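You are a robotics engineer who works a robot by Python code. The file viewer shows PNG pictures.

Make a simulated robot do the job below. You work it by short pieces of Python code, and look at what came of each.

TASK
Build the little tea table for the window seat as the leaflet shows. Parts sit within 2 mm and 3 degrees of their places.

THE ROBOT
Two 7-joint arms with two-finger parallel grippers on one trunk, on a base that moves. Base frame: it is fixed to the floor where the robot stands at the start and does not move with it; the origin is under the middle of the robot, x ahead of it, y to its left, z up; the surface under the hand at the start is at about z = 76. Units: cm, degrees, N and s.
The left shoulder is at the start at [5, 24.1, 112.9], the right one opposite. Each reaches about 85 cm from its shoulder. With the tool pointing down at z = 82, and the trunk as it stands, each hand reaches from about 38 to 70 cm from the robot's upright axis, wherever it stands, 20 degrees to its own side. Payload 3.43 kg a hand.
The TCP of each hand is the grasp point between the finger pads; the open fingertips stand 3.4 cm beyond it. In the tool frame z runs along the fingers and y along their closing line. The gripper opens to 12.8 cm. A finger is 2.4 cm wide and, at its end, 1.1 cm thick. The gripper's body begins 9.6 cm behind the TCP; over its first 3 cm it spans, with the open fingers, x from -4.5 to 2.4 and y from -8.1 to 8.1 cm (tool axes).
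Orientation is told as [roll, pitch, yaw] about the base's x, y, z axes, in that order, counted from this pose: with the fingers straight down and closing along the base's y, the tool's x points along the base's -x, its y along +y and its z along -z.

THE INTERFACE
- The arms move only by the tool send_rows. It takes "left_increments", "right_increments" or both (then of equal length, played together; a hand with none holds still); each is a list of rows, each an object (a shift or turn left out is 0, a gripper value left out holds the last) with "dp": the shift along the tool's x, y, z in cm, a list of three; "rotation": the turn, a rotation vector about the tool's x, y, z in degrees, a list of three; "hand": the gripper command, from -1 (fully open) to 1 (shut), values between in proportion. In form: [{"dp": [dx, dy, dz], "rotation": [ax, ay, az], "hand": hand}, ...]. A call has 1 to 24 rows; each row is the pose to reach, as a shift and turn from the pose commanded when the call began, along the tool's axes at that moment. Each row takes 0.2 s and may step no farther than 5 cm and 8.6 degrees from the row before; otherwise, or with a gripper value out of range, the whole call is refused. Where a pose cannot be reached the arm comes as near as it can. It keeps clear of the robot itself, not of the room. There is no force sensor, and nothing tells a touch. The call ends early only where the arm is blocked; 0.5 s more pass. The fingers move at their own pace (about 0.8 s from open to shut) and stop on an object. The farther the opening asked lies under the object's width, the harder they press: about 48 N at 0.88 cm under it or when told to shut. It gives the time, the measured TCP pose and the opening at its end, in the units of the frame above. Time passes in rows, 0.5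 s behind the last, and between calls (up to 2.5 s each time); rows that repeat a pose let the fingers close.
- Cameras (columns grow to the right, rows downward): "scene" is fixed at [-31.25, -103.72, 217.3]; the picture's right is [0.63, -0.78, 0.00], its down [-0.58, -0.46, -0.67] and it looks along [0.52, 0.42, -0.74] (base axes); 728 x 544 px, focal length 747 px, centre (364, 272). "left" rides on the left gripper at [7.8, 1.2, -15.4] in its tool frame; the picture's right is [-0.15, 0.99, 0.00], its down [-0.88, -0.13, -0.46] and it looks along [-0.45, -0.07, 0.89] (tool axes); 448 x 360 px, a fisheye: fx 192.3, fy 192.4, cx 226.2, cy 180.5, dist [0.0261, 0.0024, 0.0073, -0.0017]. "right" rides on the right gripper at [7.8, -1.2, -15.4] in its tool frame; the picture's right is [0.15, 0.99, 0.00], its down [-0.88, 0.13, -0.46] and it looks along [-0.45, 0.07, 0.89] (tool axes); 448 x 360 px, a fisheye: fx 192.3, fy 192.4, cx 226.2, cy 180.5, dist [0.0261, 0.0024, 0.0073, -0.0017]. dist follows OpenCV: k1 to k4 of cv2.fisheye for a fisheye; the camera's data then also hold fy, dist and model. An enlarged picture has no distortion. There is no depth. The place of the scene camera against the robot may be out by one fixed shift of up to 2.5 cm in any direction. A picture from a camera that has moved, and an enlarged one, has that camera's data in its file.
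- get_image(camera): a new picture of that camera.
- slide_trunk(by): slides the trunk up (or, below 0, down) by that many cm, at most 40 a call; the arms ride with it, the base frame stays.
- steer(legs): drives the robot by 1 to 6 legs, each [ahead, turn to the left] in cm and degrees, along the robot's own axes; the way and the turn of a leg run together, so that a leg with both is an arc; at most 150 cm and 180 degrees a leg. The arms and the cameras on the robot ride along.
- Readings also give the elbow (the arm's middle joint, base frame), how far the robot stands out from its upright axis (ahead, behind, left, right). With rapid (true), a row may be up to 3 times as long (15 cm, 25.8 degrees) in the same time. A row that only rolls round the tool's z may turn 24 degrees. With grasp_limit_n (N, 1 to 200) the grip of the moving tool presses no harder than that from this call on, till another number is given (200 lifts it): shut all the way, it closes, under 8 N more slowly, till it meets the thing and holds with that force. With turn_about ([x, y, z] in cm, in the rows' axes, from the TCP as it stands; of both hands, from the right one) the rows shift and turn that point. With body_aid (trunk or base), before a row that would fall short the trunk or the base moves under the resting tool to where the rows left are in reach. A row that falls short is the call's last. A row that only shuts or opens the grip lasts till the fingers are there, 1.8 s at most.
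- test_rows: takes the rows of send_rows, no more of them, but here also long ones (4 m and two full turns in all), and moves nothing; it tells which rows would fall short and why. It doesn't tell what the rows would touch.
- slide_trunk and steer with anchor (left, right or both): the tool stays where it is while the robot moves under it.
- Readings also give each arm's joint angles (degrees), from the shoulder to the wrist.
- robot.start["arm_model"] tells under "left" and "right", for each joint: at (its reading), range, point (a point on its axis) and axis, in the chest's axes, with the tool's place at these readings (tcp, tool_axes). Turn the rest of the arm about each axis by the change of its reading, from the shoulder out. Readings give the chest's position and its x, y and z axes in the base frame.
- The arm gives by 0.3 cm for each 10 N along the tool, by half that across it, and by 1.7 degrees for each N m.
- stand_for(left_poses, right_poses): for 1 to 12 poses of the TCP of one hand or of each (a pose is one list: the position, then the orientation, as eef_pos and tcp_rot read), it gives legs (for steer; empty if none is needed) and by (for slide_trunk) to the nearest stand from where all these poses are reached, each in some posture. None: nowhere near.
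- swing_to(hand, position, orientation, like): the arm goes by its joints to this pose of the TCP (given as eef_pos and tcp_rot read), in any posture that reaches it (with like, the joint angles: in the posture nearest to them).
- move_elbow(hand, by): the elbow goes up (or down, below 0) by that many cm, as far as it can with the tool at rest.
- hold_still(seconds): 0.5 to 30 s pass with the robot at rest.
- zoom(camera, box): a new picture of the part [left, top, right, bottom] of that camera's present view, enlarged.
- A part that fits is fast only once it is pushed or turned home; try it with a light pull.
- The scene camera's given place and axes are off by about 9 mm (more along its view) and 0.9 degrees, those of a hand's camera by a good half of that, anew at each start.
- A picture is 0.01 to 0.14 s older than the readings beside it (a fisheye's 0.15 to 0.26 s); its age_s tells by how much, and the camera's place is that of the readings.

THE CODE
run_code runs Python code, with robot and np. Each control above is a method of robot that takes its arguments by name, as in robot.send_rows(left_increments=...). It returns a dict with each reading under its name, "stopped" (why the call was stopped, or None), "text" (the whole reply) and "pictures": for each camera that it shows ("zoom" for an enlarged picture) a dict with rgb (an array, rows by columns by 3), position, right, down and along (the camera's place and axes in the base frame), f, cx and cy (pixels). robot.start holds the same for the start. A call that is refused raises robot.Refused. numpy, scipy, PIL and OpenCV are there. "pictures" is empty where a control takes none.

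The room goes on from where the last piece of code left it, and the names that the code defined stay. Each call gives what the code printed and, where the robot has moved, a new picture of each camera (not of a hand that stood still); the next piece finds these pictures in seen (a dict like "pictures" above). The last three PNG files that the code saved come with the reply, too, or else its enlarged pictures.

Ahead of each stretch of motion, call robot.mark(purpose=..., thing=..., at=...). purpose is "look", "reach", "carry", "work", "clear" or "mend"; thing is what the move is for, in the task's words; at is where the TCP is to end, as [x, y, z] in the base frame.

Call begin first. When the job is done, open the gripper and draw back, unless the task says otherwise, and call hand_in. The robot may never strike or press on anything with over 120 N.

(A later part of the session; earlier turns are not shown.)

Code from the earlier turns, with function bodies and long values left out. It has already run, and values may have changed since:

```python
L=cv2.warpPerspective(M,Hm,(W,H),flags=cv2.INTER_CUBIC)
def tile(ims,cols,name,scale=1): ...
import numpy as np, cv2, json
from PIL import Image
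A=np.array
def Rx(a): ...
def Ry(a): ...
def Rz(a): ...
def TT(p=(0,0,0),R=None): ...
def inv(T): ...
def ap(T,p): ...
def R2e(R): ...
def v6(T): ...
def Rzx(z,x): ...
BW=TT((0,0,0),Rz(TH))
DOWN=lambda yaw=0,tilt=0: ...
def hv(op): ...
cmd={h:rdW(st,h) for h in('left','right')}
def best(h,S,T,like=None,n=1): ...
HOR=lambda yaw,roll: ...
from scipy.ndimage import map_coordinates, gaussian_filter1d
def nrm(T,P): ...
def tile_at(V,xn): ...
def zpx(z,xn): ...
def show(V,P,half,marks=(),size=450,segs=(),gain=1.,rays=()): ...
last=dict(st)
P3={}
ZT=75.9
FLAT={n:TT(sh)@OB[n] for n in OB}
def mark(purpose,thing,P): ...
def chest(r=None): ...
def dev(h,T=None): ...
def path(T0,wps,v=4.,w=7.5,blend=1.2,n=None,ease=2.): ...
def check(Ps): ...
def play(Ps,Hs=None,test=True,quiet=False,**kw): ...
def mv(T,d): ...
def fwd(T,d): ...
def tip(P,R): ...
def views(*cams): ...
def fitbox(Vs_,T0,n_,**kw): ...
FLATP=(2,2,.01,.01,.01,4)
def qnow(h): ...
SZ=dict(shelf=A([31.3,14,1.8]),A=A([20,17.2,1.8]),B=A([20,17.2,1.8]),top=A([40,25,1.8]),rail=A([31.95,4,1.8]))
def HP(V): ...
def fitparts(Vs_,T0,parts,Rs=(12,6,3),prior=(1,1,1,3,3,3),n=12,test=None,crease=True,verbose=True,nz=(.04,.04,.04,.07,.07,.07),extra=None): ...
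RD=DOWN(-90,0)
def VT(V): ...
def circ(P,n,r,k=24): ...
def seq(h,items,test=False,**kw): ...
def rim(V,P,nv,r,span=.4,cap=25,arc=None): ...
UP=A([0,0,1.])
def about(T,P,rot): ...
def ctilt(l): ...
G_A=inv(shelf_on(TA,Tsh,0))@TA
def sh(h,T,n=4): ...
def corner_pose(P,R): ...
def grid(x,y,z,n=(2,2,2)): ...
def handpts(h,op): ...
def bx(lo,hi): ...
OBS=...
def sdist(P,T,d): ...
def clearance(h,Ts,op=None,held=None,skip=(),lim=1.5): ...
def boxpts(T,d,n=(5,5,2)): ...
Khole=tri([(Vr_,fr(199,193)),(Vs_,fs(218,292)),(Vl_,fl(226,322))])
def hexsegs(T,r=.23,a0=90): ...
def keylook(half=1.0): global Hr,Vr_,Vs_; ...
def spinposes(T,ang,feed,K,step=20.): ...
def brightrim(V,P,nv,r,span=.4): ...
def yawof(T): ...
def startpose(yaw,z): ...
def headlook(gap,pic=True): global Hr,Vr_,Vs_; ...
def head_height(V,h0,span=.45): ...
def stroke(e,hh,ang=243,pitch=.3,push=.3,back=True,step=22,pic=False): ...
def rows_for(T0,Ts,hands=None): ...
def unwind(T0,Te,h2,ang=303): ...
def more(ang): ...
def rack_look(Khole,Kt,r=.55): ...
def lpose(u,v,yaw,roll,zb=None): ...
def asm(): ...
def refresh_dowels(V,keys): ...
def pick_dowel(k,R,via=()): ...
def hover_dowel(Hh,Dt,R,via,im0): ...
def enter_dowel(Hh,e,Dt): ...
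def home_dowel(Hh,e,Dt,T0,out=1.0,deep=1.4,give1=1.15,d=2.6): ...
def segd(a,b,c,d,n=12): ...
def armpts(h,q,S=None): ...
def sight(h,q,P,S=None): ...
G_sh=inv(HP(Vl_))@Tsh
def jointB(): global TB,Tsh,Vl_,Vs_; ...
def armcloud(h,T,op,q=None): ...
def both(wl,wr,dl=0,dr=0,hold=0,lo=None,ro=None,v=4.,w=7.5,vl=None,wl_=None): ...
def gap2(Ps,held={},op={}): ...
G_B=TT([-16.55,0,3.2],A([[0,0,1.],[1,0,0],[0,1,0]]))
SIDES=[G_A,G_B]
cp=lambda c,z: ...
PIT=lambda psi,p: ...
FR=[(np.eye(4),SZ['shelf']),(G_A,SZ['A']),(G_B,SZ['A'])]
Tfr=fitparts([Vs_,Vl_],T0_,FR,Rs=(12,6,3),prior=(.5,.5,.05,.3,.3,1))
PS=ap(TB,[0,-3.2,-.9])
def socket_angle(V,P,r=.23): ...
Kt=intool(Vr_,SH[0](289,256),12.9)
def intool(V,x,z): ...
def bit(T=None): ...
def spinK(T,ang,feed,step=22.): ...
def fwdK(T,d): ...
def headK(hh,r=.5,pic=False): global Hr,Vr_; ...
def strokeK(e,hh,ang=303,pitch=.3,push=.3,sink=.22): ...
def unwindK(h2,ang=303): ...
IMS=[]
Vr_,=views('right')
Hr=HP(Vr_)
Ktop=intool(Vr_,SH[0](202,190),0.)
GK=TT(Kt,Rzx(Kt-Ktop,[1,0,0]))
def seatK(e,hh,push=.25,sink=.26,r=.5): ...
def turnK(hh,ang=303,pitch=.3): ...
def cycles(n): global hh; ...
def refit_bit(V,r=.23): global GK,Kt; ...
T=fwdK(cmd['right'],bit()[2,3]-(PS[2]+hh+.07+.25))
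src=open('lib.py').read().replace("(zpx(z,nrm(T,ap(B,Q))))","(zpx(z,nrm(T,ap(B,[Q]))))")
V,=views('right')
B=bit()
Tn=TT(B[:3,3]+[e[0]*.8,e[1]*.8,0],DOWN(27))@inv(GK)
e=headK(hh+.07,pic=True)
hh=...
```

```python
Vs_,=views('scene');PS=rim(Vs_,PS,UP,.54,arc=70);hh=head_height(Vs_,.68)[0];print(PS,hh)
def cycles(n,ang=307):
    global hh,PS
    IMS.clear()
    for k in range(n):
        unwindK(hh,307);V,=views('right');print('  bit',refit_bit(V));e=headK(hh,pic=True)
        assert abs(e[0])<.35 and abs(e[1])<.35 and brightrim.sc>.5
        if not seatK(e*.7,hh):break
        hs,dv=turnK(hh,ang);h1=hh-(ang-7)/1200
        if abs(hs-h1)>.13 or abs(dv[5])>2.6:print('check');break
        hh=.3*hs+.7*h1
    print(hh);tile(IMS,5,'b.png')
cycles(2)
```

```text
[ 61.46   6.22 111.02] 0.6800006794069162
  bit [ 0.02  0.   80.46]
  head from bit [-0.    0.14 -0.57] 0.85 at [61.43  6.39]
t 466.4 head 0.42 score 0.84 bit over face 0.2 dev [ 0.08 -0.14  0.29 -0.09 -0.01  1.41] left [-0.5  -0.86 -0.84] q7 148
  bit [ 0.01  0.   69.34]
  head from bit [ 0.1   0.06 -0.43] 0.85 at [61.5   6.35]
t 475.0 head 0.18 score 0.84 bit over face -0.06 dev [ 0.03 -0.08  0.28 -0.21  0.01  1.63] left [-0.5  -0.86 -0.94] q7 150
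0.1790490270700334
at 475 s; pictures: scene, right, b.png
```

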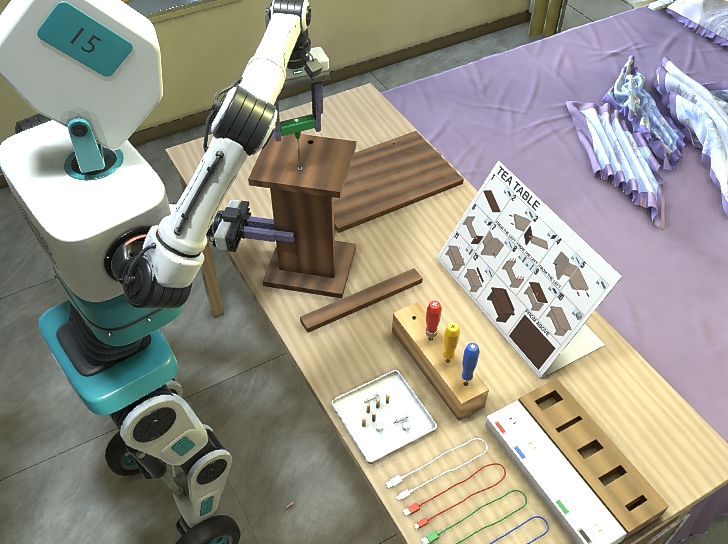

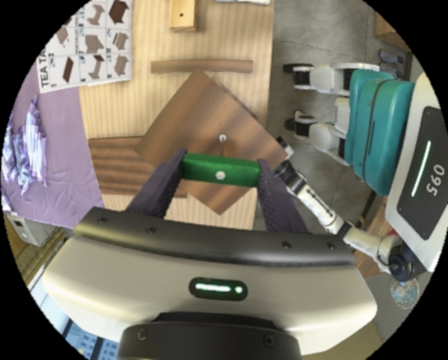

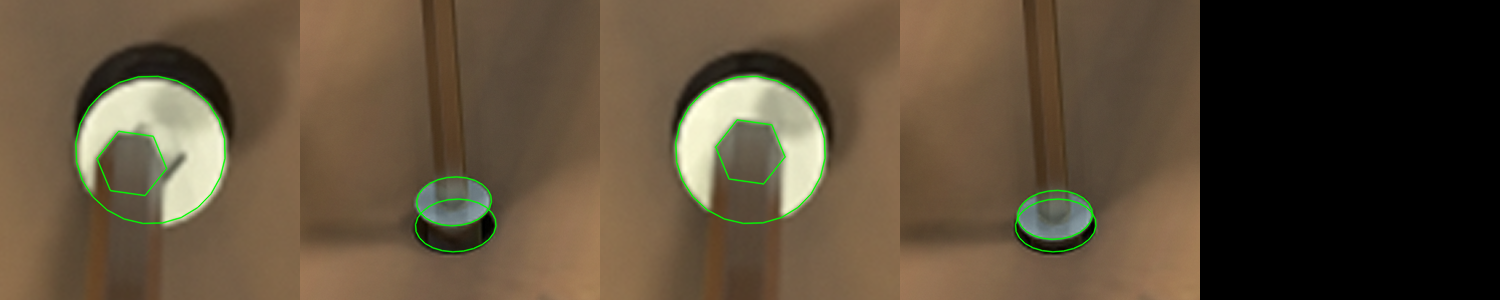

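```python
cycles(1,200)
def moreK(ang,pitch=.3):
    P=spinK(cmd['right'],ang,pitch*ang/360,15);play({'right':P+[P[-1]]},rapid=True,quiet=True)
    Vs,Vr=views('scene','right');H=HP(Vr);dv=dev('right',H)
    print('yaw',round(yawof(bit())),'dev',dv,'bit',round(bit(H)[2,3]-PS[2],2),'left',dev('left')[3:],'op',last['right_opening'],'q7',round(qnow('right')[6]))
    IMS.append(show(Vs,PS,1,size=300));return dv[5]
for k in range(6):
    g=moreK(14)
    if g>2.7:break
tile(IMS,4,'b.png')
```

```text
bit [ 0.02 -0.01 81.38]
  head from bit [-0.02 -0.01 -0.54] 0.88 at [61.39  6.44]
t 482.3 head -0.01 score 0.84 bit over face -0.23 dev [-0.03 -0.12  0.27 -0.2  -0.06  1.75] left [-0.5  -0.86 -1.14] q7 46
0.010092802285931646
yaw 173 dev [ 0.04 -0.12  0.28 -0.09  0.02  1.66] bit -0.22 left [-0.45 -0.78 -1.34] op 7.51 q7 58
yaw 159 dev [-0.02 -0.1   0.3  -0.23 -0.07  1.63] bit -0.22 left [-0.45 -0.78 -1.34] op 7.51 q7 72
yaw 145 dev [-0.03 -0.17  0.18 -0.33 -0.03  1.57] bit -0.35 left [-0.44 -0.78 -1.34] op 7.51 q7 87
yaw 131 dev [-0.03 -0.08  0.15 -0.27  0.06  2.44] bit -0.39 left [-0.45 -0.78 -1.34] op 7.51 q7 99
yaw 117 dev [-0.11 -0.1   0.24 -0.22  0.34  4.04] bit -0.32 left [-0.47 -0.76 -2.24] op 7.51 q7 112
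at 486 s; pictures: scene, right, b.png
```

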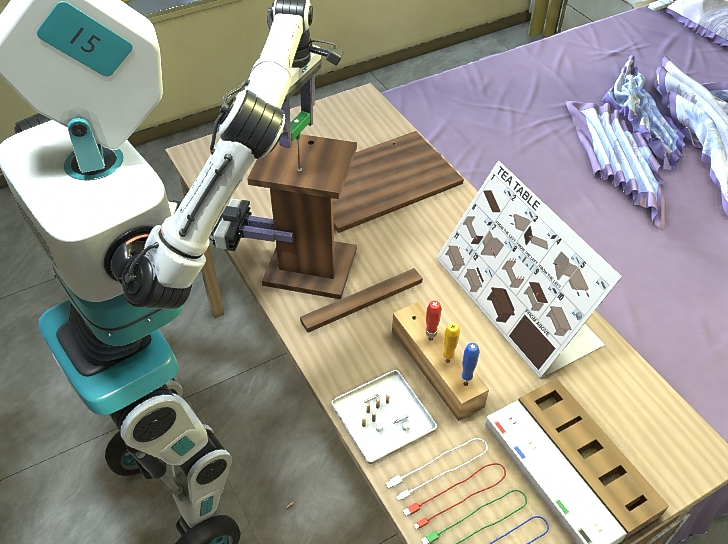

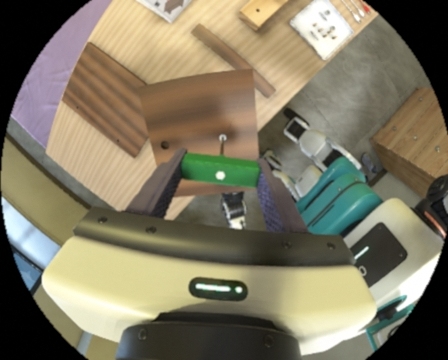

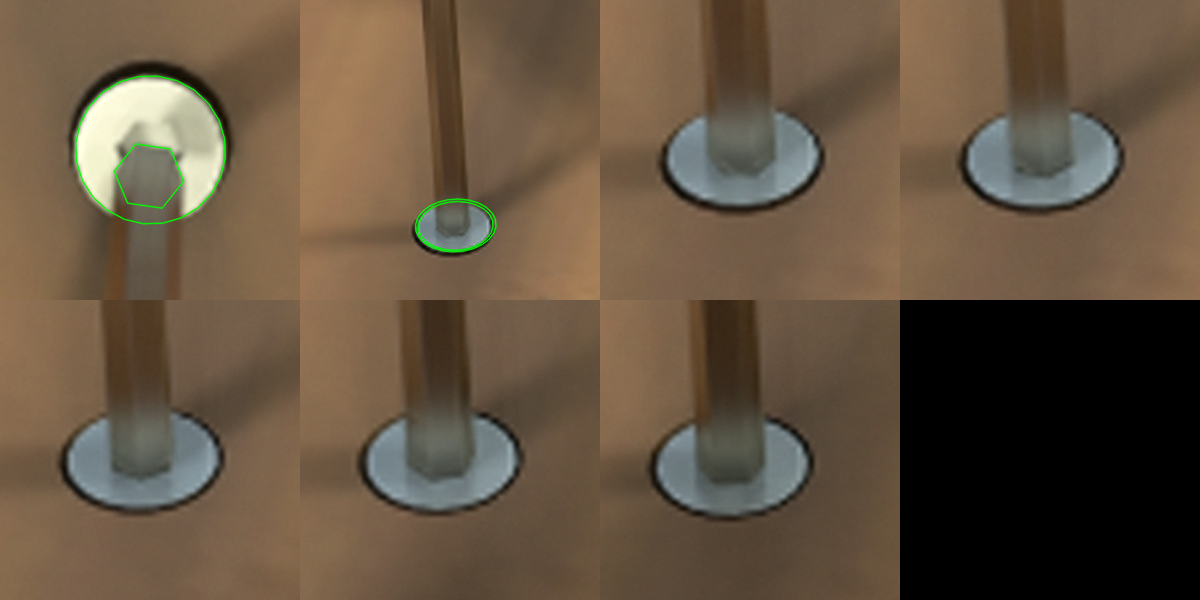

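```python
print(type(L),getattr(L,'shape',None))
Li=Image.open('/workdir/runs/start0/leaflet.png');print(Li.size);Li.save('b.png')
```

```text
<class 'numpy.ndarray'> (1500, 2100, 3)
(2100, 1500)
at 486 s; pictures: none, as the robot has not moved
```

```python
Li.resize((1680,1200)).save('a.png');Li.crop((840,540,2100,1020)).resize((1890,720),Image.LANCZOS).save('b.png');Li.crop((0,980,1700,1500)).save('c.png')
```

```text
at 486 s; pictures: a.png, b.png, c.png
```

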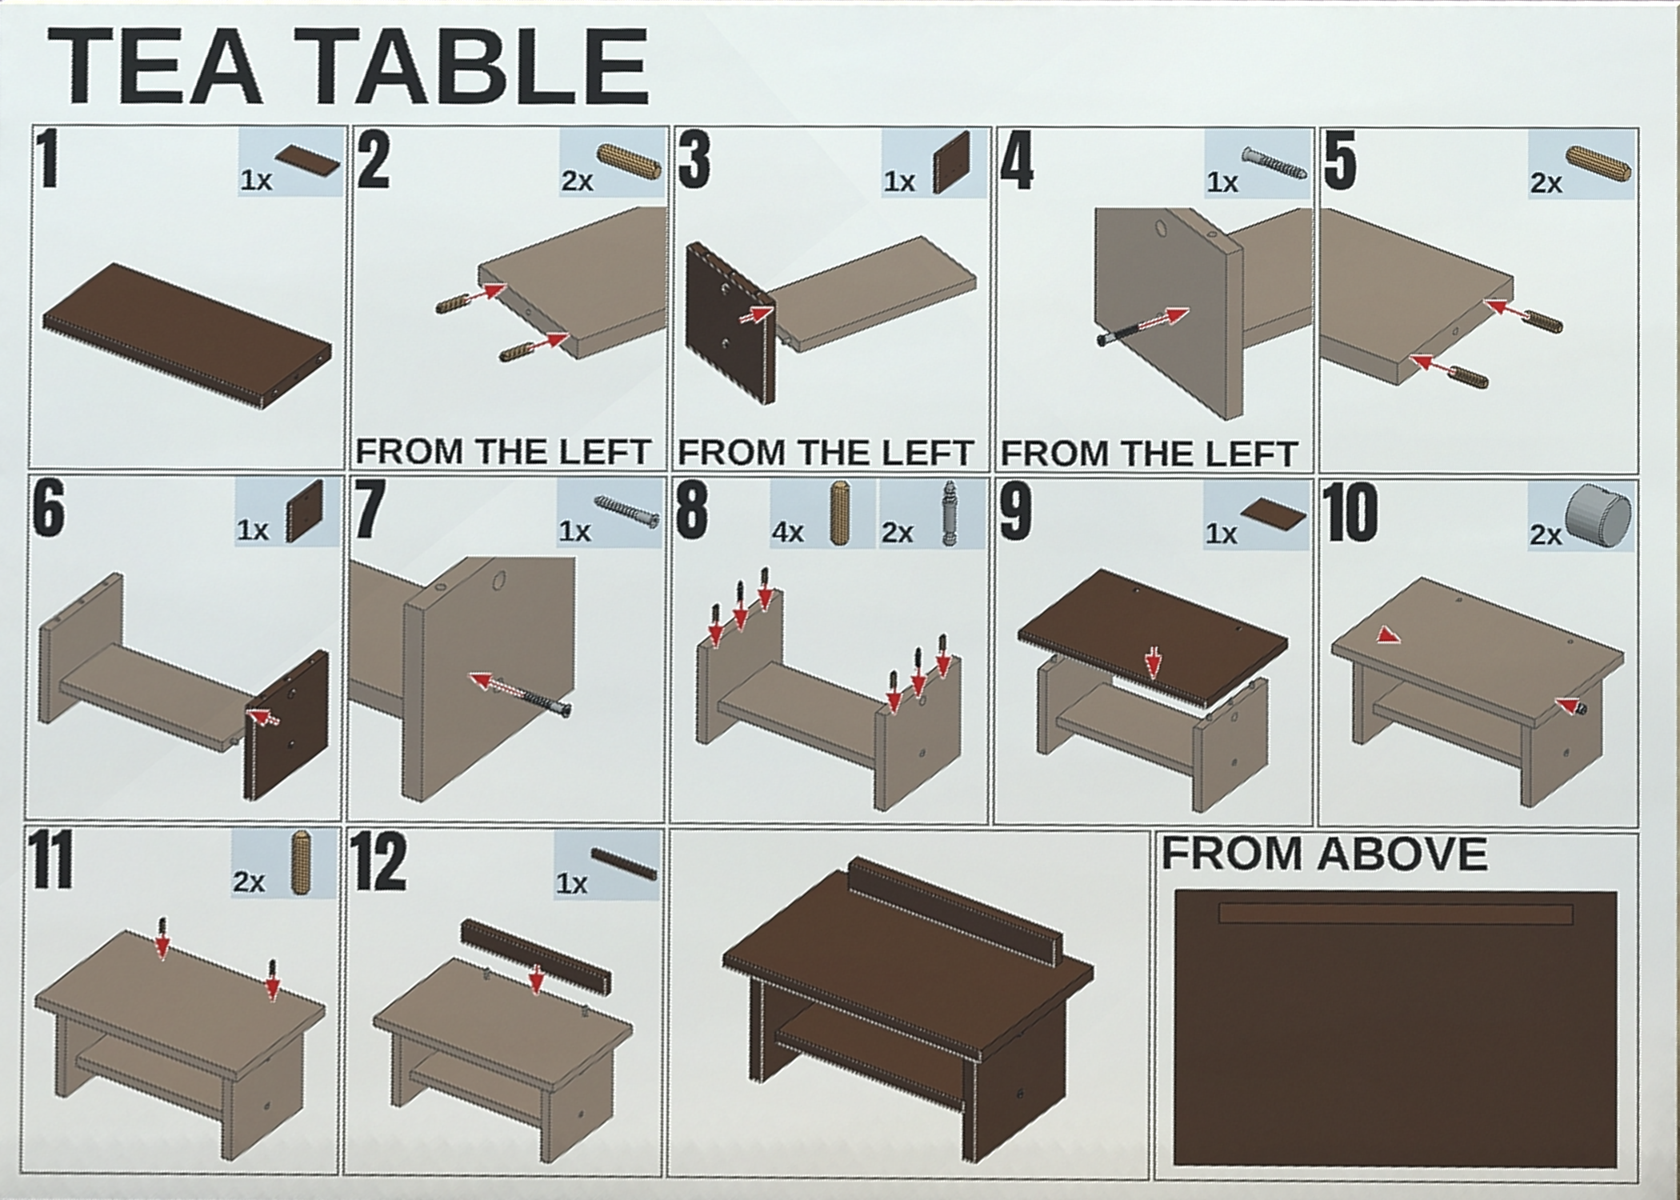

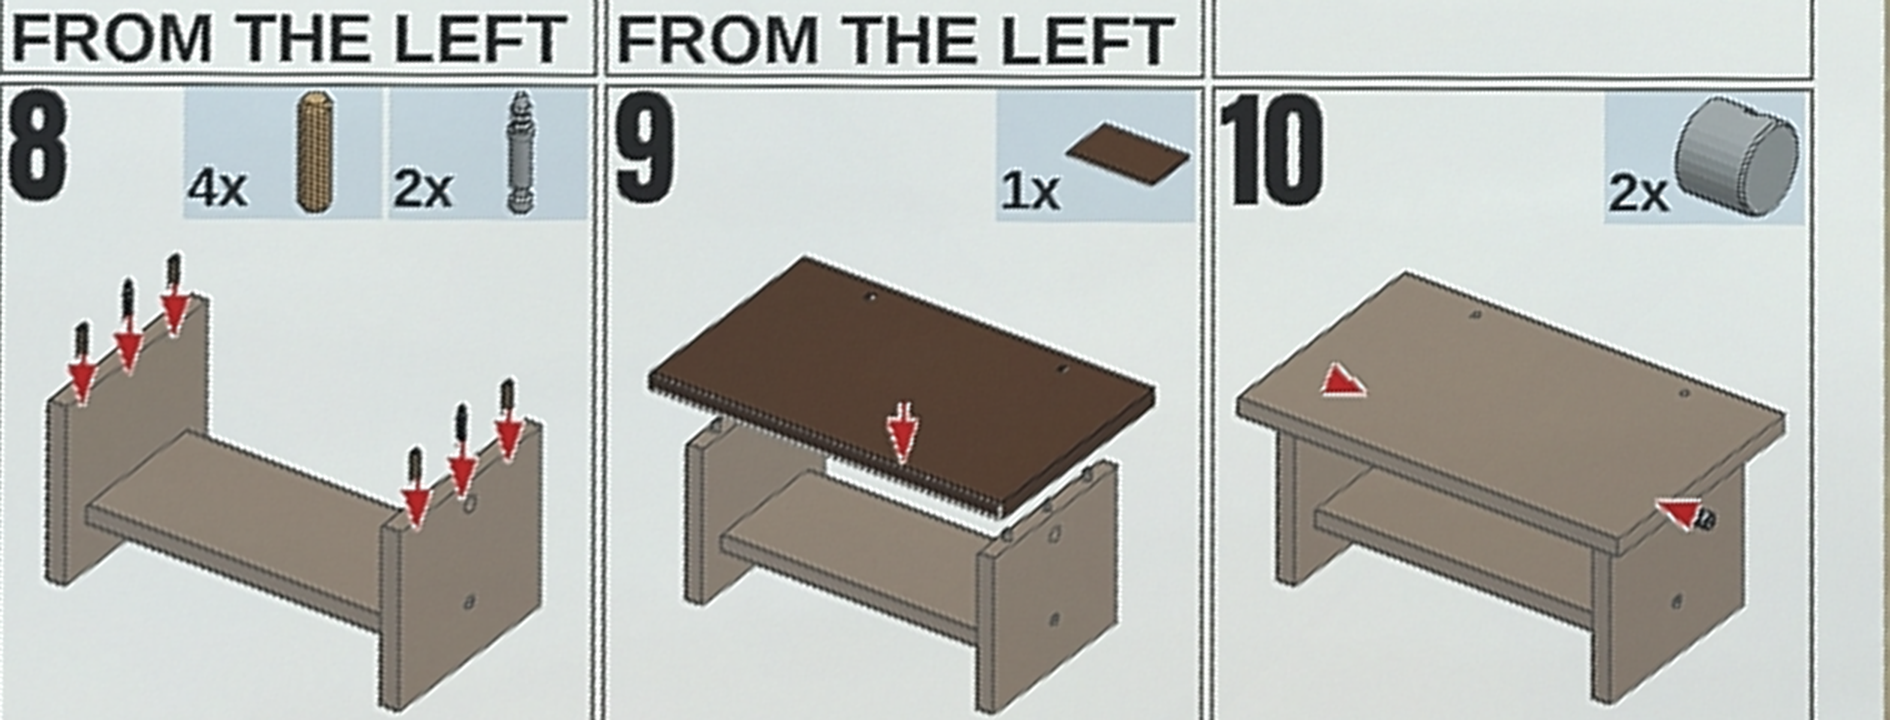

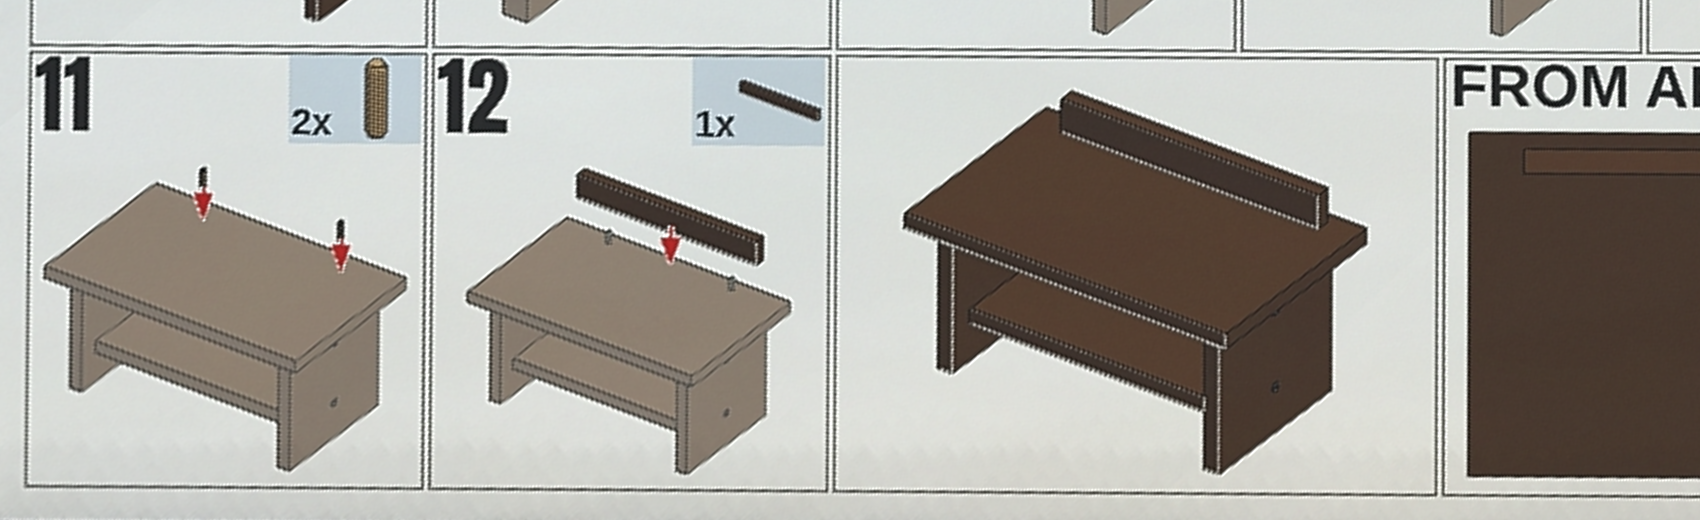

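```python
print(last['trunk travel left (down, up)'],last['stands out'],last['robot x, y, heading'],v6(chest()))
Vs_,Vl_=views('scene','left')
Tfr=fitparts([Vs_,Vl_],Tfr,FR,Rs=(16,8,3),prior=(.5,.5,.05,.3,.3,3));print(v6(inv(G_sh)@inv(HP(Vl_))@Tfr));G_new=inv(HP(Vl_))@Tfr
def upright(u,v,yaw,z=0.):
    return TT([u,v,ZT+5.4+z],HOR(yaw,-90)@Rx(-90))
print(upright(58.5,1,0).round(2),(upright(58.5,1,0)@G_A).round(2))
C=cmd['left']
for u,v,yw in[(58.5,1,0),(59.5,1,0),(60,1,-8),(60,1,-15),(59,14,0),(60,14,-10),(59,20,0)]:
    T=upright(u,v,yw)@inv(G_new);P=path(C,[mv(C,[0,1,7]),mv(T,[0,0,16]),T])
    print(u,v,yw,'wrist',ap(T,[0,0,-23.6]).round(1),clearance('left',[T]),check({'left':P}))
```

```text
[-39.2, 0.9] [54.3, 28.0, 47.2, 32.2] [14.58, -1.73, -13.7] [ 14.25   3.85 122.1    0.     0.     7.8 ]
fit [('scene', 147), ('left', 73)] in 206 med 0.47 pos [61.29  6.14 93.56] d [-0.24 -0.2  -0.01  0.    0.01 -2.67] sd [0.01 0.03 0.03 0.02 0.01 0.03] [-0.07 -0.13  0.03  0.03 -0.11 -0.02]
[ 0.17 -0.21 -0.02  0.24  0.16  0.92]
[[ 0.   -1.    0.   58.5 ]
 [ 1.   -0.   -0.    1.  ]
 [ 0.    0.    1.   81.35]
 [ 0.    0.    0.    1.  ]] [[ 1.    0.    0.   58.48]
 [-0.   -0.   -1.   17.54]
 [-0.    1.   -0.   84.55]
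 [ 0.    0.    0.    1.  ]]
58.5 1 0 wrist [29.1  4.2 81.2] {} ["left hand would fall short: row 13, 14, 15, 16, 17, 18, 19, 20, 21 (row 13: the arm would meet the robot's body; short by 0.6 cm and 6.0 degrees; the last pose is in reach with the trunk moved by -10.0 cm; with body_aid the robot looks for a place from which the rows are in reach)"]
59.5 1 0 wrist [30.1  4.2 81.2] {'finger/A': (1.46, 0, 1)} ["left hand would fall short: row 14, 15, 16, 17, 18, 19, 20, 21 (row 14: the arm would meet the robot's body; short by 0.5 cm and 6.0 degrees; the last pose is in reach with the trunk moved by -10.0 cm; with body_aid the robot looks for a place from which the rows are in reach)"]
60 1 -8 wrist [31.4  8.3 81.2] {'finger/A': (0.96, 0, 1)} ['every row is in reach']
60 1 -15 wrist [32.5 11.7 81.2] {'finger/A': (0.95, 0, 1), 'body/table': (0.97, 0, 1)} ['every row is in reach']
59 14 0 wrist [29.6 17.2 81.2] {} ['every row is in reach']
60 14 -10 wrist [31.6 22.3 81.2] {} ['every row is in reach']
59 20 0 wrist [29.6 23.2 81.2] {} ['every row is in reach']
at 486 s; pictures: scene
```

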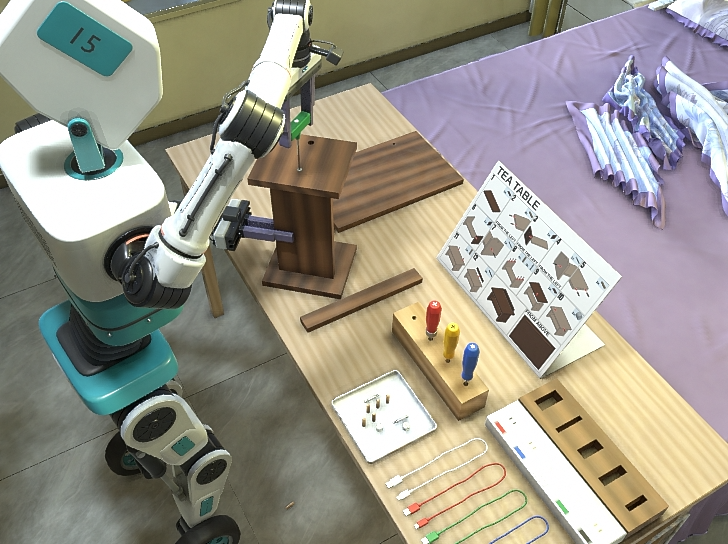

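```python
def pose6(T):
    Tb=BW@T;return [float(x) for x in np.r_[Tb[:3,3],R2e(Tb[:3,:3])]]
PF=A([42.15,-12.28,.4])
for nm,R in [('d0',DOWN(0)),('d180',DOWN(180)),('t20',DOWN(0,20)),('t35',DOWN(0,35)),('t45',DOWN(0,45)),('180t-20',DOWN(180,-20)),('180t20',DOWN(180,20))]:
    T=tip(PF-[0,0,.3],R);r=robot.stand_for(right_poses=[pose6(T)]);print(nm,r['text'][:300] if isinstance(r,dict) else r)
    S=mv(chest(),[0,0,-39]);q=best('right',S,T);print('   ',None if q is None else q.round(0))
Vs_,=views('scene');tile([show(Vs_,PF,3,size=500,marks=[PF]),show(Vs_,PF,40,size=800,marks=[PF])],2,'b.png')
```

```text
d0 legs: None
by: None
    [  6.   2. -25.  32.   8. -36.  26.  10. -25. -31.  25.]
d180 legs: None
by: None
    [  19.   11.  -85.   32. -137.   29.   53.   15.  -28.  -29.   27.]
t20 legs: None
by: None
    [ -6.   3. -26.  38. -37. -18.  68.   4. -25. -31.  26.]
t35 legs: None
by: None
    None
t45 legs: None
by: None
    None
180t-20 legs: None
by: None
    [  21.   11. -121.   38.   -7.  -31.  -46.   15.  -28.  -29.   26.]
180t20 legs: None
by: None
    None
at 486 s; pictures: scene, b.png
```

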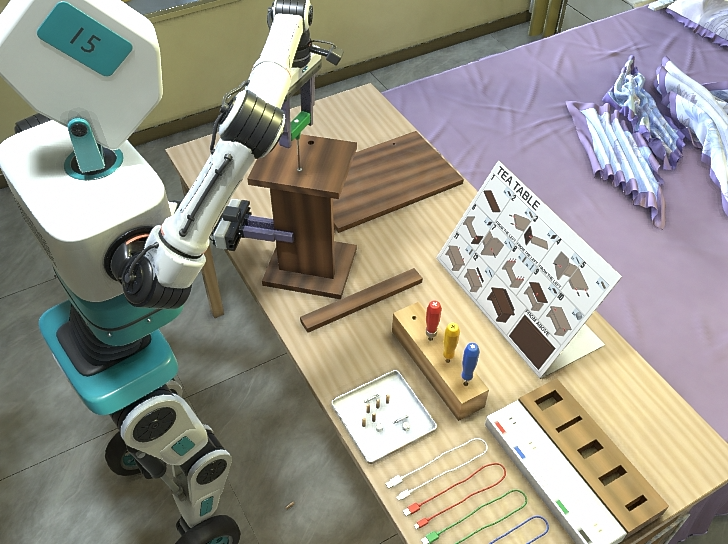

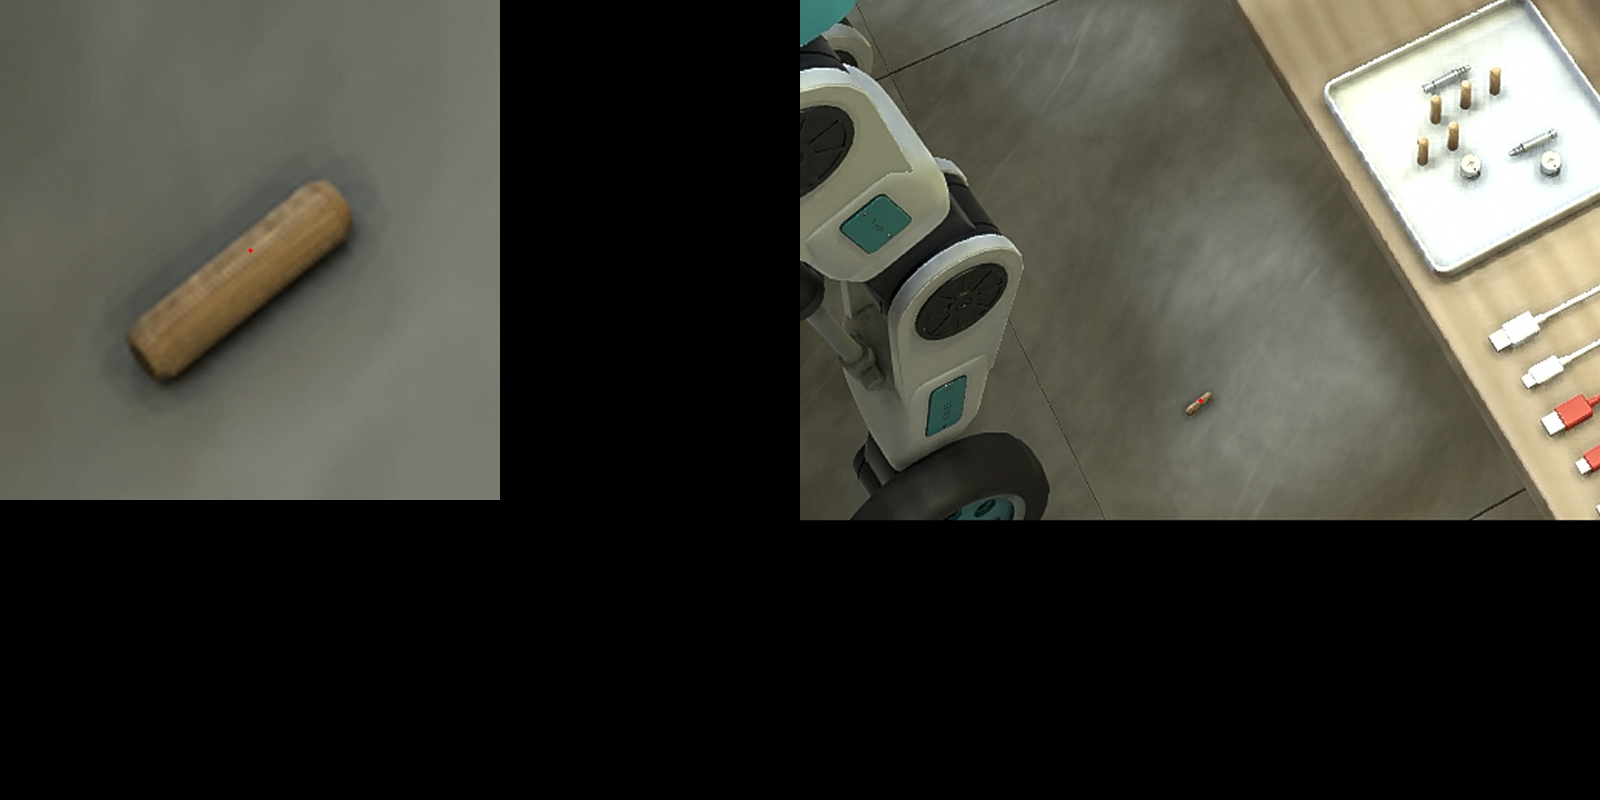

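```python
for z in(1,2,4,6,10,15,20,30):
    out=[]
    for nm,R in [('d0',DOWN(0)),('d-90',DOWN(-90)),('t15',DOWN(0,15)),('r15',DOWN(-60,15))]:
        T=tip([42.15,-12.28,z],R);r=robot.stand_for(right_poses=[pose6(T)]);out.append((nm,r.get('legs'),r.get('by')))
    print(z,out)
C=cmd['right']
for P in[(42.15,-12.28,.1),(36,-30,.1),(25,-38,.1),(36,-30,10),(25,-38,10)]:
    T=tip(P,DOWN(-90));print(P,robot.test_rows(right_increments=rows_for(C,[T]))['text'])
```

```text
1 [('d0', None, None), ('d-90', None, None), ('t15', None, None), ('r15', None, None)]
2 [('d0', None, None), ('d-90', None, None), ('t15', None, None), ('r15', None, None)]
4 [('d0', None, None), ('d-90', None, None), ('t15', None, None), ('r15', None, None)]
6 [('d0', None, None), ('d-90', None, None), ('t15', None, None), ('r15', None, None)]
10 [('d0', [[0.0, 45.0], [21.21, 0.0], [0.0, -45.0]], -30.0), ('d-90', [[0.0, -90.0], [-7.5, 0.0], [0.0, 105.0]], -30.0), ('t15', [[0.0, 63.4], [16.77, 0.0], [0.0, -63.4]], -30.0), ('r15', [[0.0, 56.3], [27.04, 0.0], [0.0, -56.3]], -30.0)]
15 [('d0', [[0.0, 45.0], [21.21, 0.0], [0.0, -45.0]], -30.0), ('d-90', [[0.0, -90.0], [-7.5, 0.0], [0.0, 105.0]], -30.0), ('t15', [[0.0, 63.4], [16.77, 0.0], [0.0, -63.4]], -30.0), ('r15', [[0.0, 56.3], [27.04, 0.0], [0.0, -56.3]], -30.0)]
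20 [('d0', [[0.0, -90.0], [-7.5, 0.0], [0.0, 90.0]], -30.0), ('d-90', [[0.0, -90.0], [-7.5, 0.0], [0.0, 90.0]], -30.0), ('t15', [[0.0, -90.0], [-15.0, 0.0], [0.0, 90.0]], -30.0), ('r15', [[0.0, 71.6], [23.72, 0.0], [0.0, -71.6]], -30.0)]
30 [('d0', [[0.0, -90.0], [-7.5, 0.0], [0.0, 90.0]], -30.0), ('d-90', [[-7.5, 0.0]], -30.0), ('t15', [[0.0, -90.0], [-7.5, 0.0], [0.0, 90.0]], -20.0), ('r15', [[-7.5, 0.0]], -30.0)]
(42.15, -12.28, 0.1) right hand would fall short: row 1 (row 1: the arm is stretched; short by 42.4 cm and 53.0 degrees; no clear posture reaches the last pose from here; with body_aid the robot looks for a place from which the rows are in reach)
(36, -30, 0.1) right hand would fall short: row 1 (row 1: the arm is stretched; short by 40.3 cm and 48.0 degrees; no clear posture reaches the last pose from here; with body_aid the robot looks for a place from which the rows are in reach)
(25, -38, 0.1) right hand would fall short: row 1 (row 1: the arm is stretched; short by 40.3 cm and 46.0 degrees; no clear posture reaches the last pose from here; with body_aid the robot looks for a place from which the rows are in reach)
(36, -30, 10) right hand would fall short: row 1 (row 1: the arm is stretched; short by 29.3 cm and 38.0 degrees; the last pose is in reach with the trunk moved by -35.0 cm; with body_aid the robot looks for a place from which the rows are in reach)
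(25, -38, 10) right hand would fall short: row 1 (row 1: joint 3, 5 at its end (1 is at the shoulder); short by 28.8 cm and 36.0 degrees; the last pose is in reach with the trunk moved by -35.0 cm; with body_aid the robot looks for a place from which the rows are in reach)
at 486 s; pictures: scene
```

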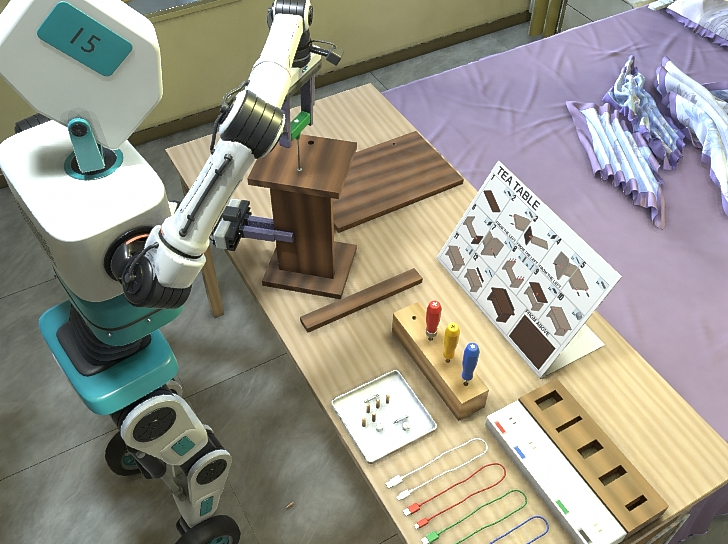

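```python
S=chest();S0=TT([S[0,3],S[1,3],0],S[:3,:3]);C=cmd['right']
import re
for y in(-26,-29,-32,-35,-38):
    row=[]
    for x in(0,6,11,16,21):
        T=S0@tip((x,y,4.4),DOWN(-28));t=robot.test_rows(right_increments=rows_for(C,[T]))['text'];m=re.search(r'trunk moved by (\S+)',t);row.append(m.group(1) if m else '  -  ')
    print(y,row)
C=cmd['left']
for yw in(-25,-40):
  for z in(95,100):
    print('yaw',yw,'z',z)
    for y in(0,4,8,12,16,20):
        row=[]
        for x in(12,14,16,18,20):
            T=fwd(S0@TT((x,y,z),HOR(yw,-90)),23.6);P=path(C,[mv(C,[0,1,7]),S0@TT((48,8,104),HOR(-35,-90)),T]);t=check({'left':P})[0];row.append('ok' if 'every row' in t else '--')
        print('  ',y,row)
```

```text
-26 ['  -  ', '  -  ', '  -  ', '  -  ', '  -  ']
-29 ['  -  ', '  -  ', '  -  ', '  -  ', '  -  ']
-32 ['  -  ', '  -  ', '  -  ', '-35.0', '-35.0']
-35 ['  -  ', '-35.0', '-35.0', '-35.0', '-35.0']
-38 ['-35.0', '-35.0', '-35.0', '-35.0', '-35.0']
yaw -25 z 95
   0 ['--', '--', '--', 'ok', 'ok']
   4 ['--', '--', '--', 'ok', 'ok']
   8 ['--', '--', '--', 'ok', 'ok']
   12 ['--', '--', '--', 'ok', 'ok']
   16 ['--', '--', 'ok', 'ok', 'ok']
   20 ['--', 'ok', 'ok', 'ok', 'ok']
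yaw -25 z 100
   0 ['--', '--', '--', 'ok', 'ok']
   4 ['--', '--', '--', 'ok', 'ok']
   8 ['--', '--', '--', 'ok', 'ok']
   12 ['--', '--', '--', 'ok', 'ok']
   16 ['--', '--', 'ok', 'ok', 'ok']
   20 ['ok', 'ok', 'ok', 'ok', 'ok']
yaw -40 z 95
   0 ['--', '--', '--', 'ok', 'ok']
   4 ['--', '--', '--', 'ok', 'ok']
   8 ['--', '--', '--', 'ok', 'ok']
   12 ['--', '--', '--', 'ok', 'ok']
   16 ['--', '--', 'ok', 'ok', 'ok']
   20 ['--', 'ok', 'ok', 'ok', 'ok']
yaw -40 z 100
   0 ['--', '--', '--', 'ok', 'ok']
   4 ['--', '--', '--', 'ok', 'ok']
   8 ['--', '--', '--', 'ok', 'ok']
   12 ['--', '--', '--', 'ok', 'ok']
   16 ['--', '--', 'ok', 'ok', 'ok']
   20 ['ok', 'ok', 'ok', 'ok', 'ok']
at 486 s; pictures: scene
```

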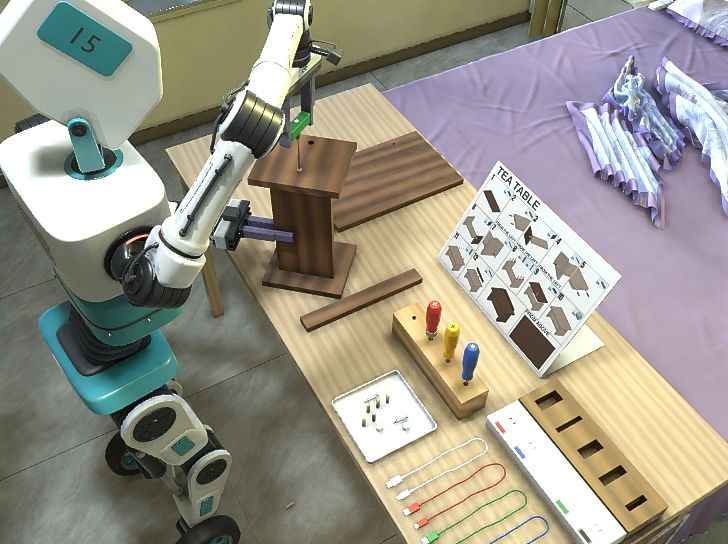

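```python
G_sh=G_new;hp=np.vstack([boxpts(G_sh,SZ['shelf'],(12,8,2))]+[boxpts(G_sh@G,SZ['A'],(10,10,2)) for G in SIDES])
for k in('A','B','shelf'):OBS.pop(k,None)
UC,VC=62.3,14.5
TU=about(upright(UC,VC,0)@inv(G_sh),[UC+10,VC,ZT],[0,2.2,0])
C=cmd['left'];Cr=cmd['right']
wl=[(mv(C,[0,0,2]),1.5),mv(C,[0,1,6]),TT((57,17,97),HOR(-20,-125)),mv(TU,[-1,.5,7]),(mv(TU,[0,0,1.2]),2.2),(mv(TU,[0,0,-.05]),.7)]
Cb=spinK(Cr,-6,0)[-1];Kh=TT(Khole+[0,0,1.0],DOWN(-90))@inv(GK)
Pr=[Cb,fwdK(Cb,-.8),fwdK(Cb,-2)];save=cmd['right'];cmd['right']=Pr[-1]
wr=[fwdK(Cb,-3.5),TT((66,-8,124),DOWN(-190)),TT((73,-19,112),DOWN(-125)),mv(Kh,[0,0,5]),(Kh,1.5)]
Ps,Hs=both(wl,wr,dl=9,hold=3,w=8.2);cmd['right']=save
Ps['right']=Pr+Ps['right'];Ps['left']=[C]*3+Ps['left'];Hs=None
print(len(Ps['left']),check(Ps),gap2(Ps,{'left':hp,'right':np.linspace([0,0,0],Kt,8)}))
print(clearance('left',Ps['left'][16:],held=hp),clearance('right',Ps['right'],held=[Kt]))
```

```text
36 ['every row is in reach', 'every row is in reach'] [ 1.  1.  2.  3.  3.  3.  2.  2.  2.  3.  5.  6.  6.  6.  7.  7.  8.  9. 10. 11. 12. 11. 11. 11. 11. 11. 13. 15. 16. 18. 19. 19. 19. 19. 19. 19.]
{'body/table': (0.61, 16, 20), 'held/table': (-0.05, 16, 20)} {'held/rack': (0.97, 26, 36)}
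at 486 s; pictures: scene
```

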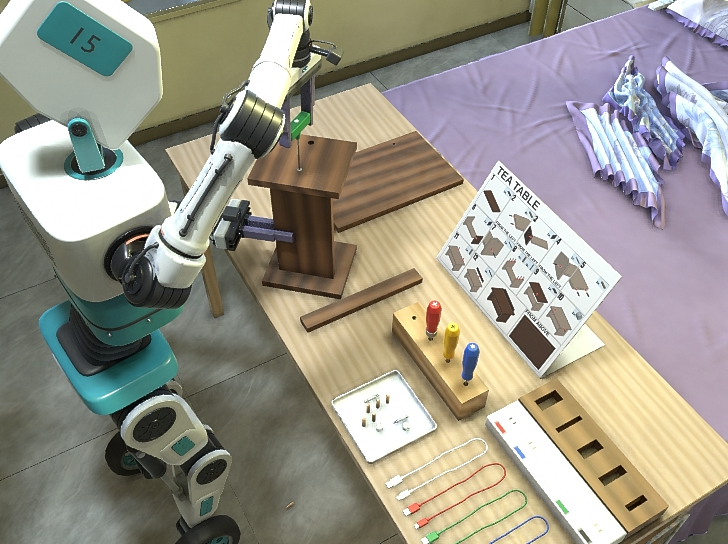

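```python
zz=A([ap(T,hp)[:,2].min()-ZT for T in Ps['left']]);print(zz.round(1));assert zz[15:27].min()>1.2
mark('carry','shelf with its two sides',TU)
play(Ps,None)
Vr_,Vs_,Vl_=views('right','scene','left');Hr=HP(Vr_);c=rim(Vr_,Khole,UP,.55);e=c-bit(Hr)[:3,3];print('rack hole from bit',e,rim.sc)
tile([show(Vr_,c,1.5,size=400,segs=circ(c,UP,.55)+hexsegs(bit(Hr)))],1,'b.png')
```

```text
[-0.4 -0.4 -0.4 -0.4 -0.4 -0.4 -0.4 -0.4 -0.4 -0.4 -0.4 -0.4 -0.1  1.1  4.   5.   4.4  4.2  4.4  4.9  5.8  6.9  7.3  7.   6.7  6.6  6.5  5.6  3.7  1.8  0.6
  0.1 -0.  -0.  -0.  -0. ]
L t 495.1 tip [60.15 17.25 81.78] dev [-0.12  0.    0.1  -0.06  0.27  0.03] cam  op 1.77 q [-8, 20, -50, 95, -97, -43, 20]
R t 495.1 tip [ 74.34 -22.7   93.47] dev [-0.06  0.03 -0.02  0.07  0.09 -0.1 ] cam  op 7.51 q [105, 42, -120, 72, -74, 76, -58]
rack hole from bit [-0.14 -0.02 -0.92] 0.43613768
at 495 s; pictures: scene, right, left, b.png
```

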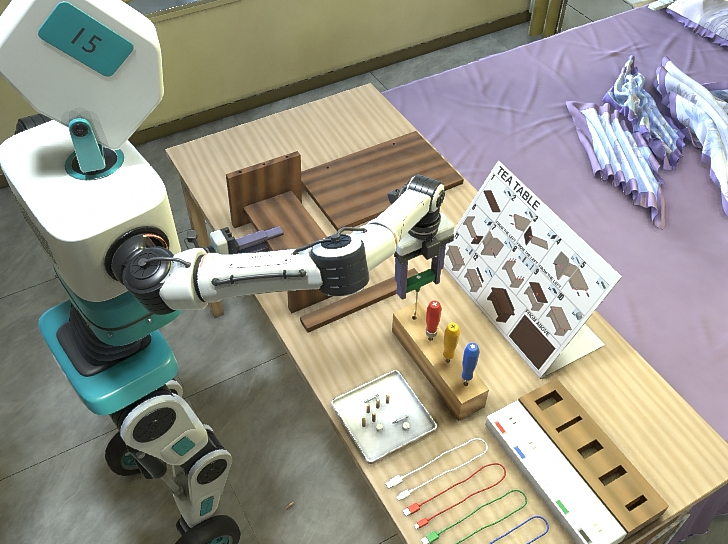

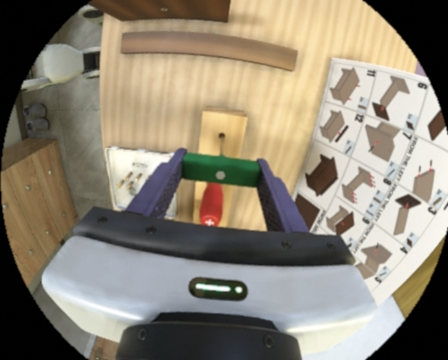

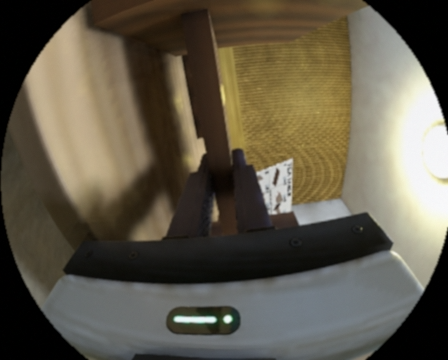

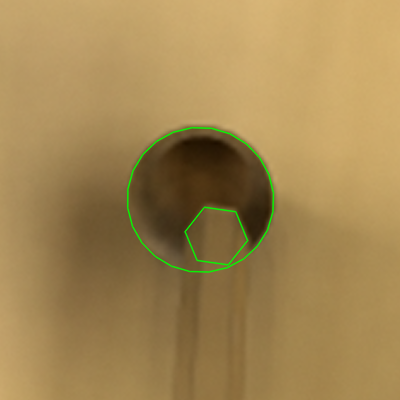

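```python
T0=mv(cmd['right'],[e[0],e[1],0]);Tin=mv(T0,[0,0,89.62-T0[2,3]]);mark('carry','hex key',Tin)
seq('right',[(mv(T0,[0,0,-.4]),1,None),(Tin,6,None)],quiet=True)
print(dev('right'))
C=cmd['left'];Cr=cmd['right']
mark('clear','hex key',mv(Cr,[0,0,8]))
play({'left':[C]*3,'right':[Cr]*3},{'left':[hv(2.6),hv(3.6),hv(4.8)],'right':[hv(9.6),None,None]},quiet=True)
Tfr=upright(UC,VC,0);OBS.update(shelf=(Tfr,SZ['shelf']),A=(Tfr@G_A,SZ['A']),B=(Tfr@G_B,SZ['A']));OBS['tkey']=bx((70.3,-23.6,82),(78.1,-21.3,89.6))
TLw=tip((50.5,27,90),Rz(-12)@Ry(15)@HOR(0,-80))
wl=[(mv(fwd(C,-3),[0,2,0]),2),(mv(fwd(C,-7),[0,6,0]),2.5),TLw]
Td=tip(P3['d0']-[0,0,.9],RD)
wr=[(mv(Cr,[0,0,6]),2.2),mv(Cr,[-5,0,9]),tip((62,-31,92),RD),mv(Td,[0,0,6])]
Ps,Hs=both(wl,wr,hold=1,ro=[(5,1.6)]);print(check(Ps),clearance('left',Ps['left'],4.8),clearance('right',Ps['right'][:7],9.6),clearance('right',Ps['right'][7:],6))
```

```text
[-0.03 -0.05  0.15  0.07  0.09 -0.1 ]
['every row is in reach', 'every row is in reach'] {'finger/shelf': (0.91, 1, 13), 'body/table': (1.01, 0, 13)} {'finger/drivers': (0.78, 6, 7), 'finger/tkey': (0.89, 0, 7)} {}
at 499 s; pictures: scene, right, left
```

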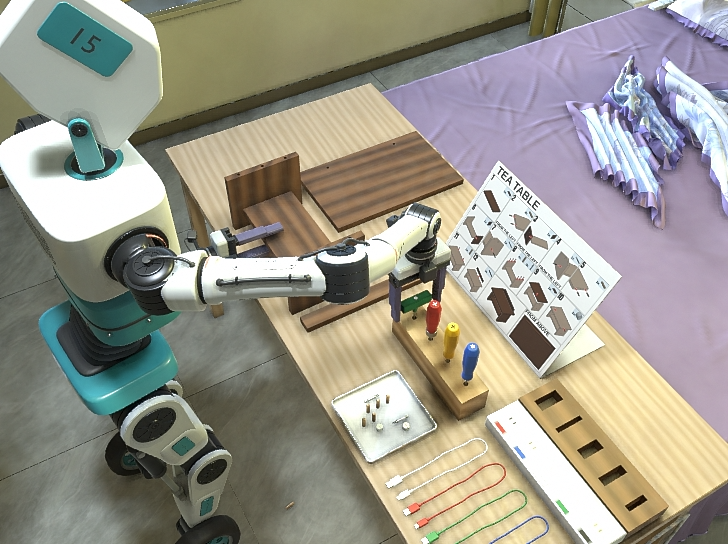

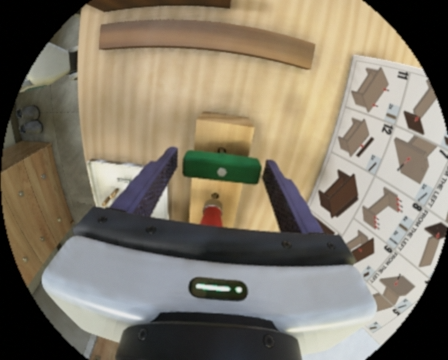

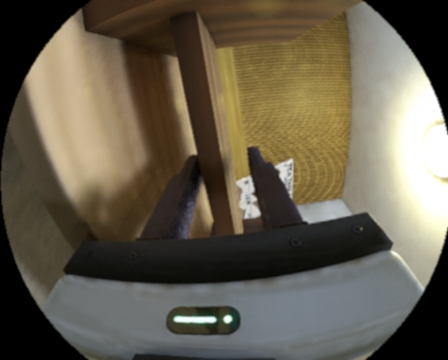

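```python
Vs_,=views('scene');FLAT['top']=fitbox([Vs_],FLAT['top'],'top',prior=FLATP);Tt=FLAT['top']
from scipy.optimize import minimize_scalar
def drag_sim(c,th,q,way,N=30,W=11.5,pts=None):
    pts=A([[20,12.5],[20,-12.5],[-20,12.5],[-20,-12.5]]) if pts is None else pts;n=len(pts)
    Ni=(W+N)/n+N*(q[0]*pts[:,0]/(pts[:,0]**2).sum()+q[1]*pts[:,1]/(pts[:,1]**2).sum());Ni=np.maximum(Ni,0)
    R2=lambda t:Rz(t)[:2,:2];P=c+R2(th)@q;out=[]
    for w in way:
        w=A(w,float);k=int(np.linalg.norm(w-P)/.5);d=(w-P)/k
        for i in range(k):
            r=(pts-q)@R2(th).T;f=lambda o:Ni@np.linalg.norm(d+o*np.c_[-r[:,1],r[:,0]],axis=1)+.4*N*abs(o)
            th+=np.degrees(minimize_scalar(f,bounds=(-.1,.1),method='bounded').x);P=P+d;out.append([*(P-R2(th)@q),th])
    return A(out)
def corner_gap(o):
    g=[]
    for u,v,t in o[::3]:
        Tb=TT((u,v,ZT+.9),Rz(t));g.append(sdist(np.c_[np.r_[np.linspace(UC-10,UC+10,9),np.full(12,UC+10)],np.r_[np.full(9,VC+17.45),np.linspace(VC-17.45,VC+17.45,12)],np.full(21,ZT+.9)],Tb,SZ['top']).min())
    return min(g)
dist=grid((-18,18),(-11,11),(0,0),(7,5,1))[:,:2]
for q,way in[((-15,-4),[(82,35),(80,48),(68,58),(57,63)]),((-12,-4),[(85,35),(82,48),(68,58),(57,63)]),((-15,0),[(82,38),(80,52),(66,62),(54,65)]),((-10,-6),[(87,33),(83,47),(68,56),(52,60)])]:
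    for p in(None,dist):
        o=drag_sim(Tt[:2,3],-.3,A(q,float),way,pts=p);print(q,o[-1].round(0),'gap',round(corner_gap(o),1),'max u',o[:,0].max().round(0))
```

```text
fit [('scene', 66)] in 66 med 0.39 pos [95.53 28.16 76.85] d [-0.01 -0.01  0.01  0.   -0.01 -0.01] sd [0.01 0.01 0.01 0.01 0.01 0.03]
(-15, -4) [ 72.  59. -29.] gap 2.2 max u 97.0
(-15, -4) [ 70.  54. -49.] gap 0.4 max u 97.0
(-12, -4) [ 70.  61. -26.] gap 2.2 max u 98.0
(-12, -4) [ 68.  57. -48.] gap 1.1 max u 98.0
(-15, 0) [ 68.  59. -23.] gap 1.3 max u 97.0
(-15, 0) [ 67.  58. -30.] gap -0.1 max u 96.0
(-10, -6) [ 64.  61. -26.] gap 2.6 max u 98.0
(-10, -6) [ 63.  56. -50.] gap -0.5 max u 99.0
at 499 s; pictures: none, as the robot has not moved
```

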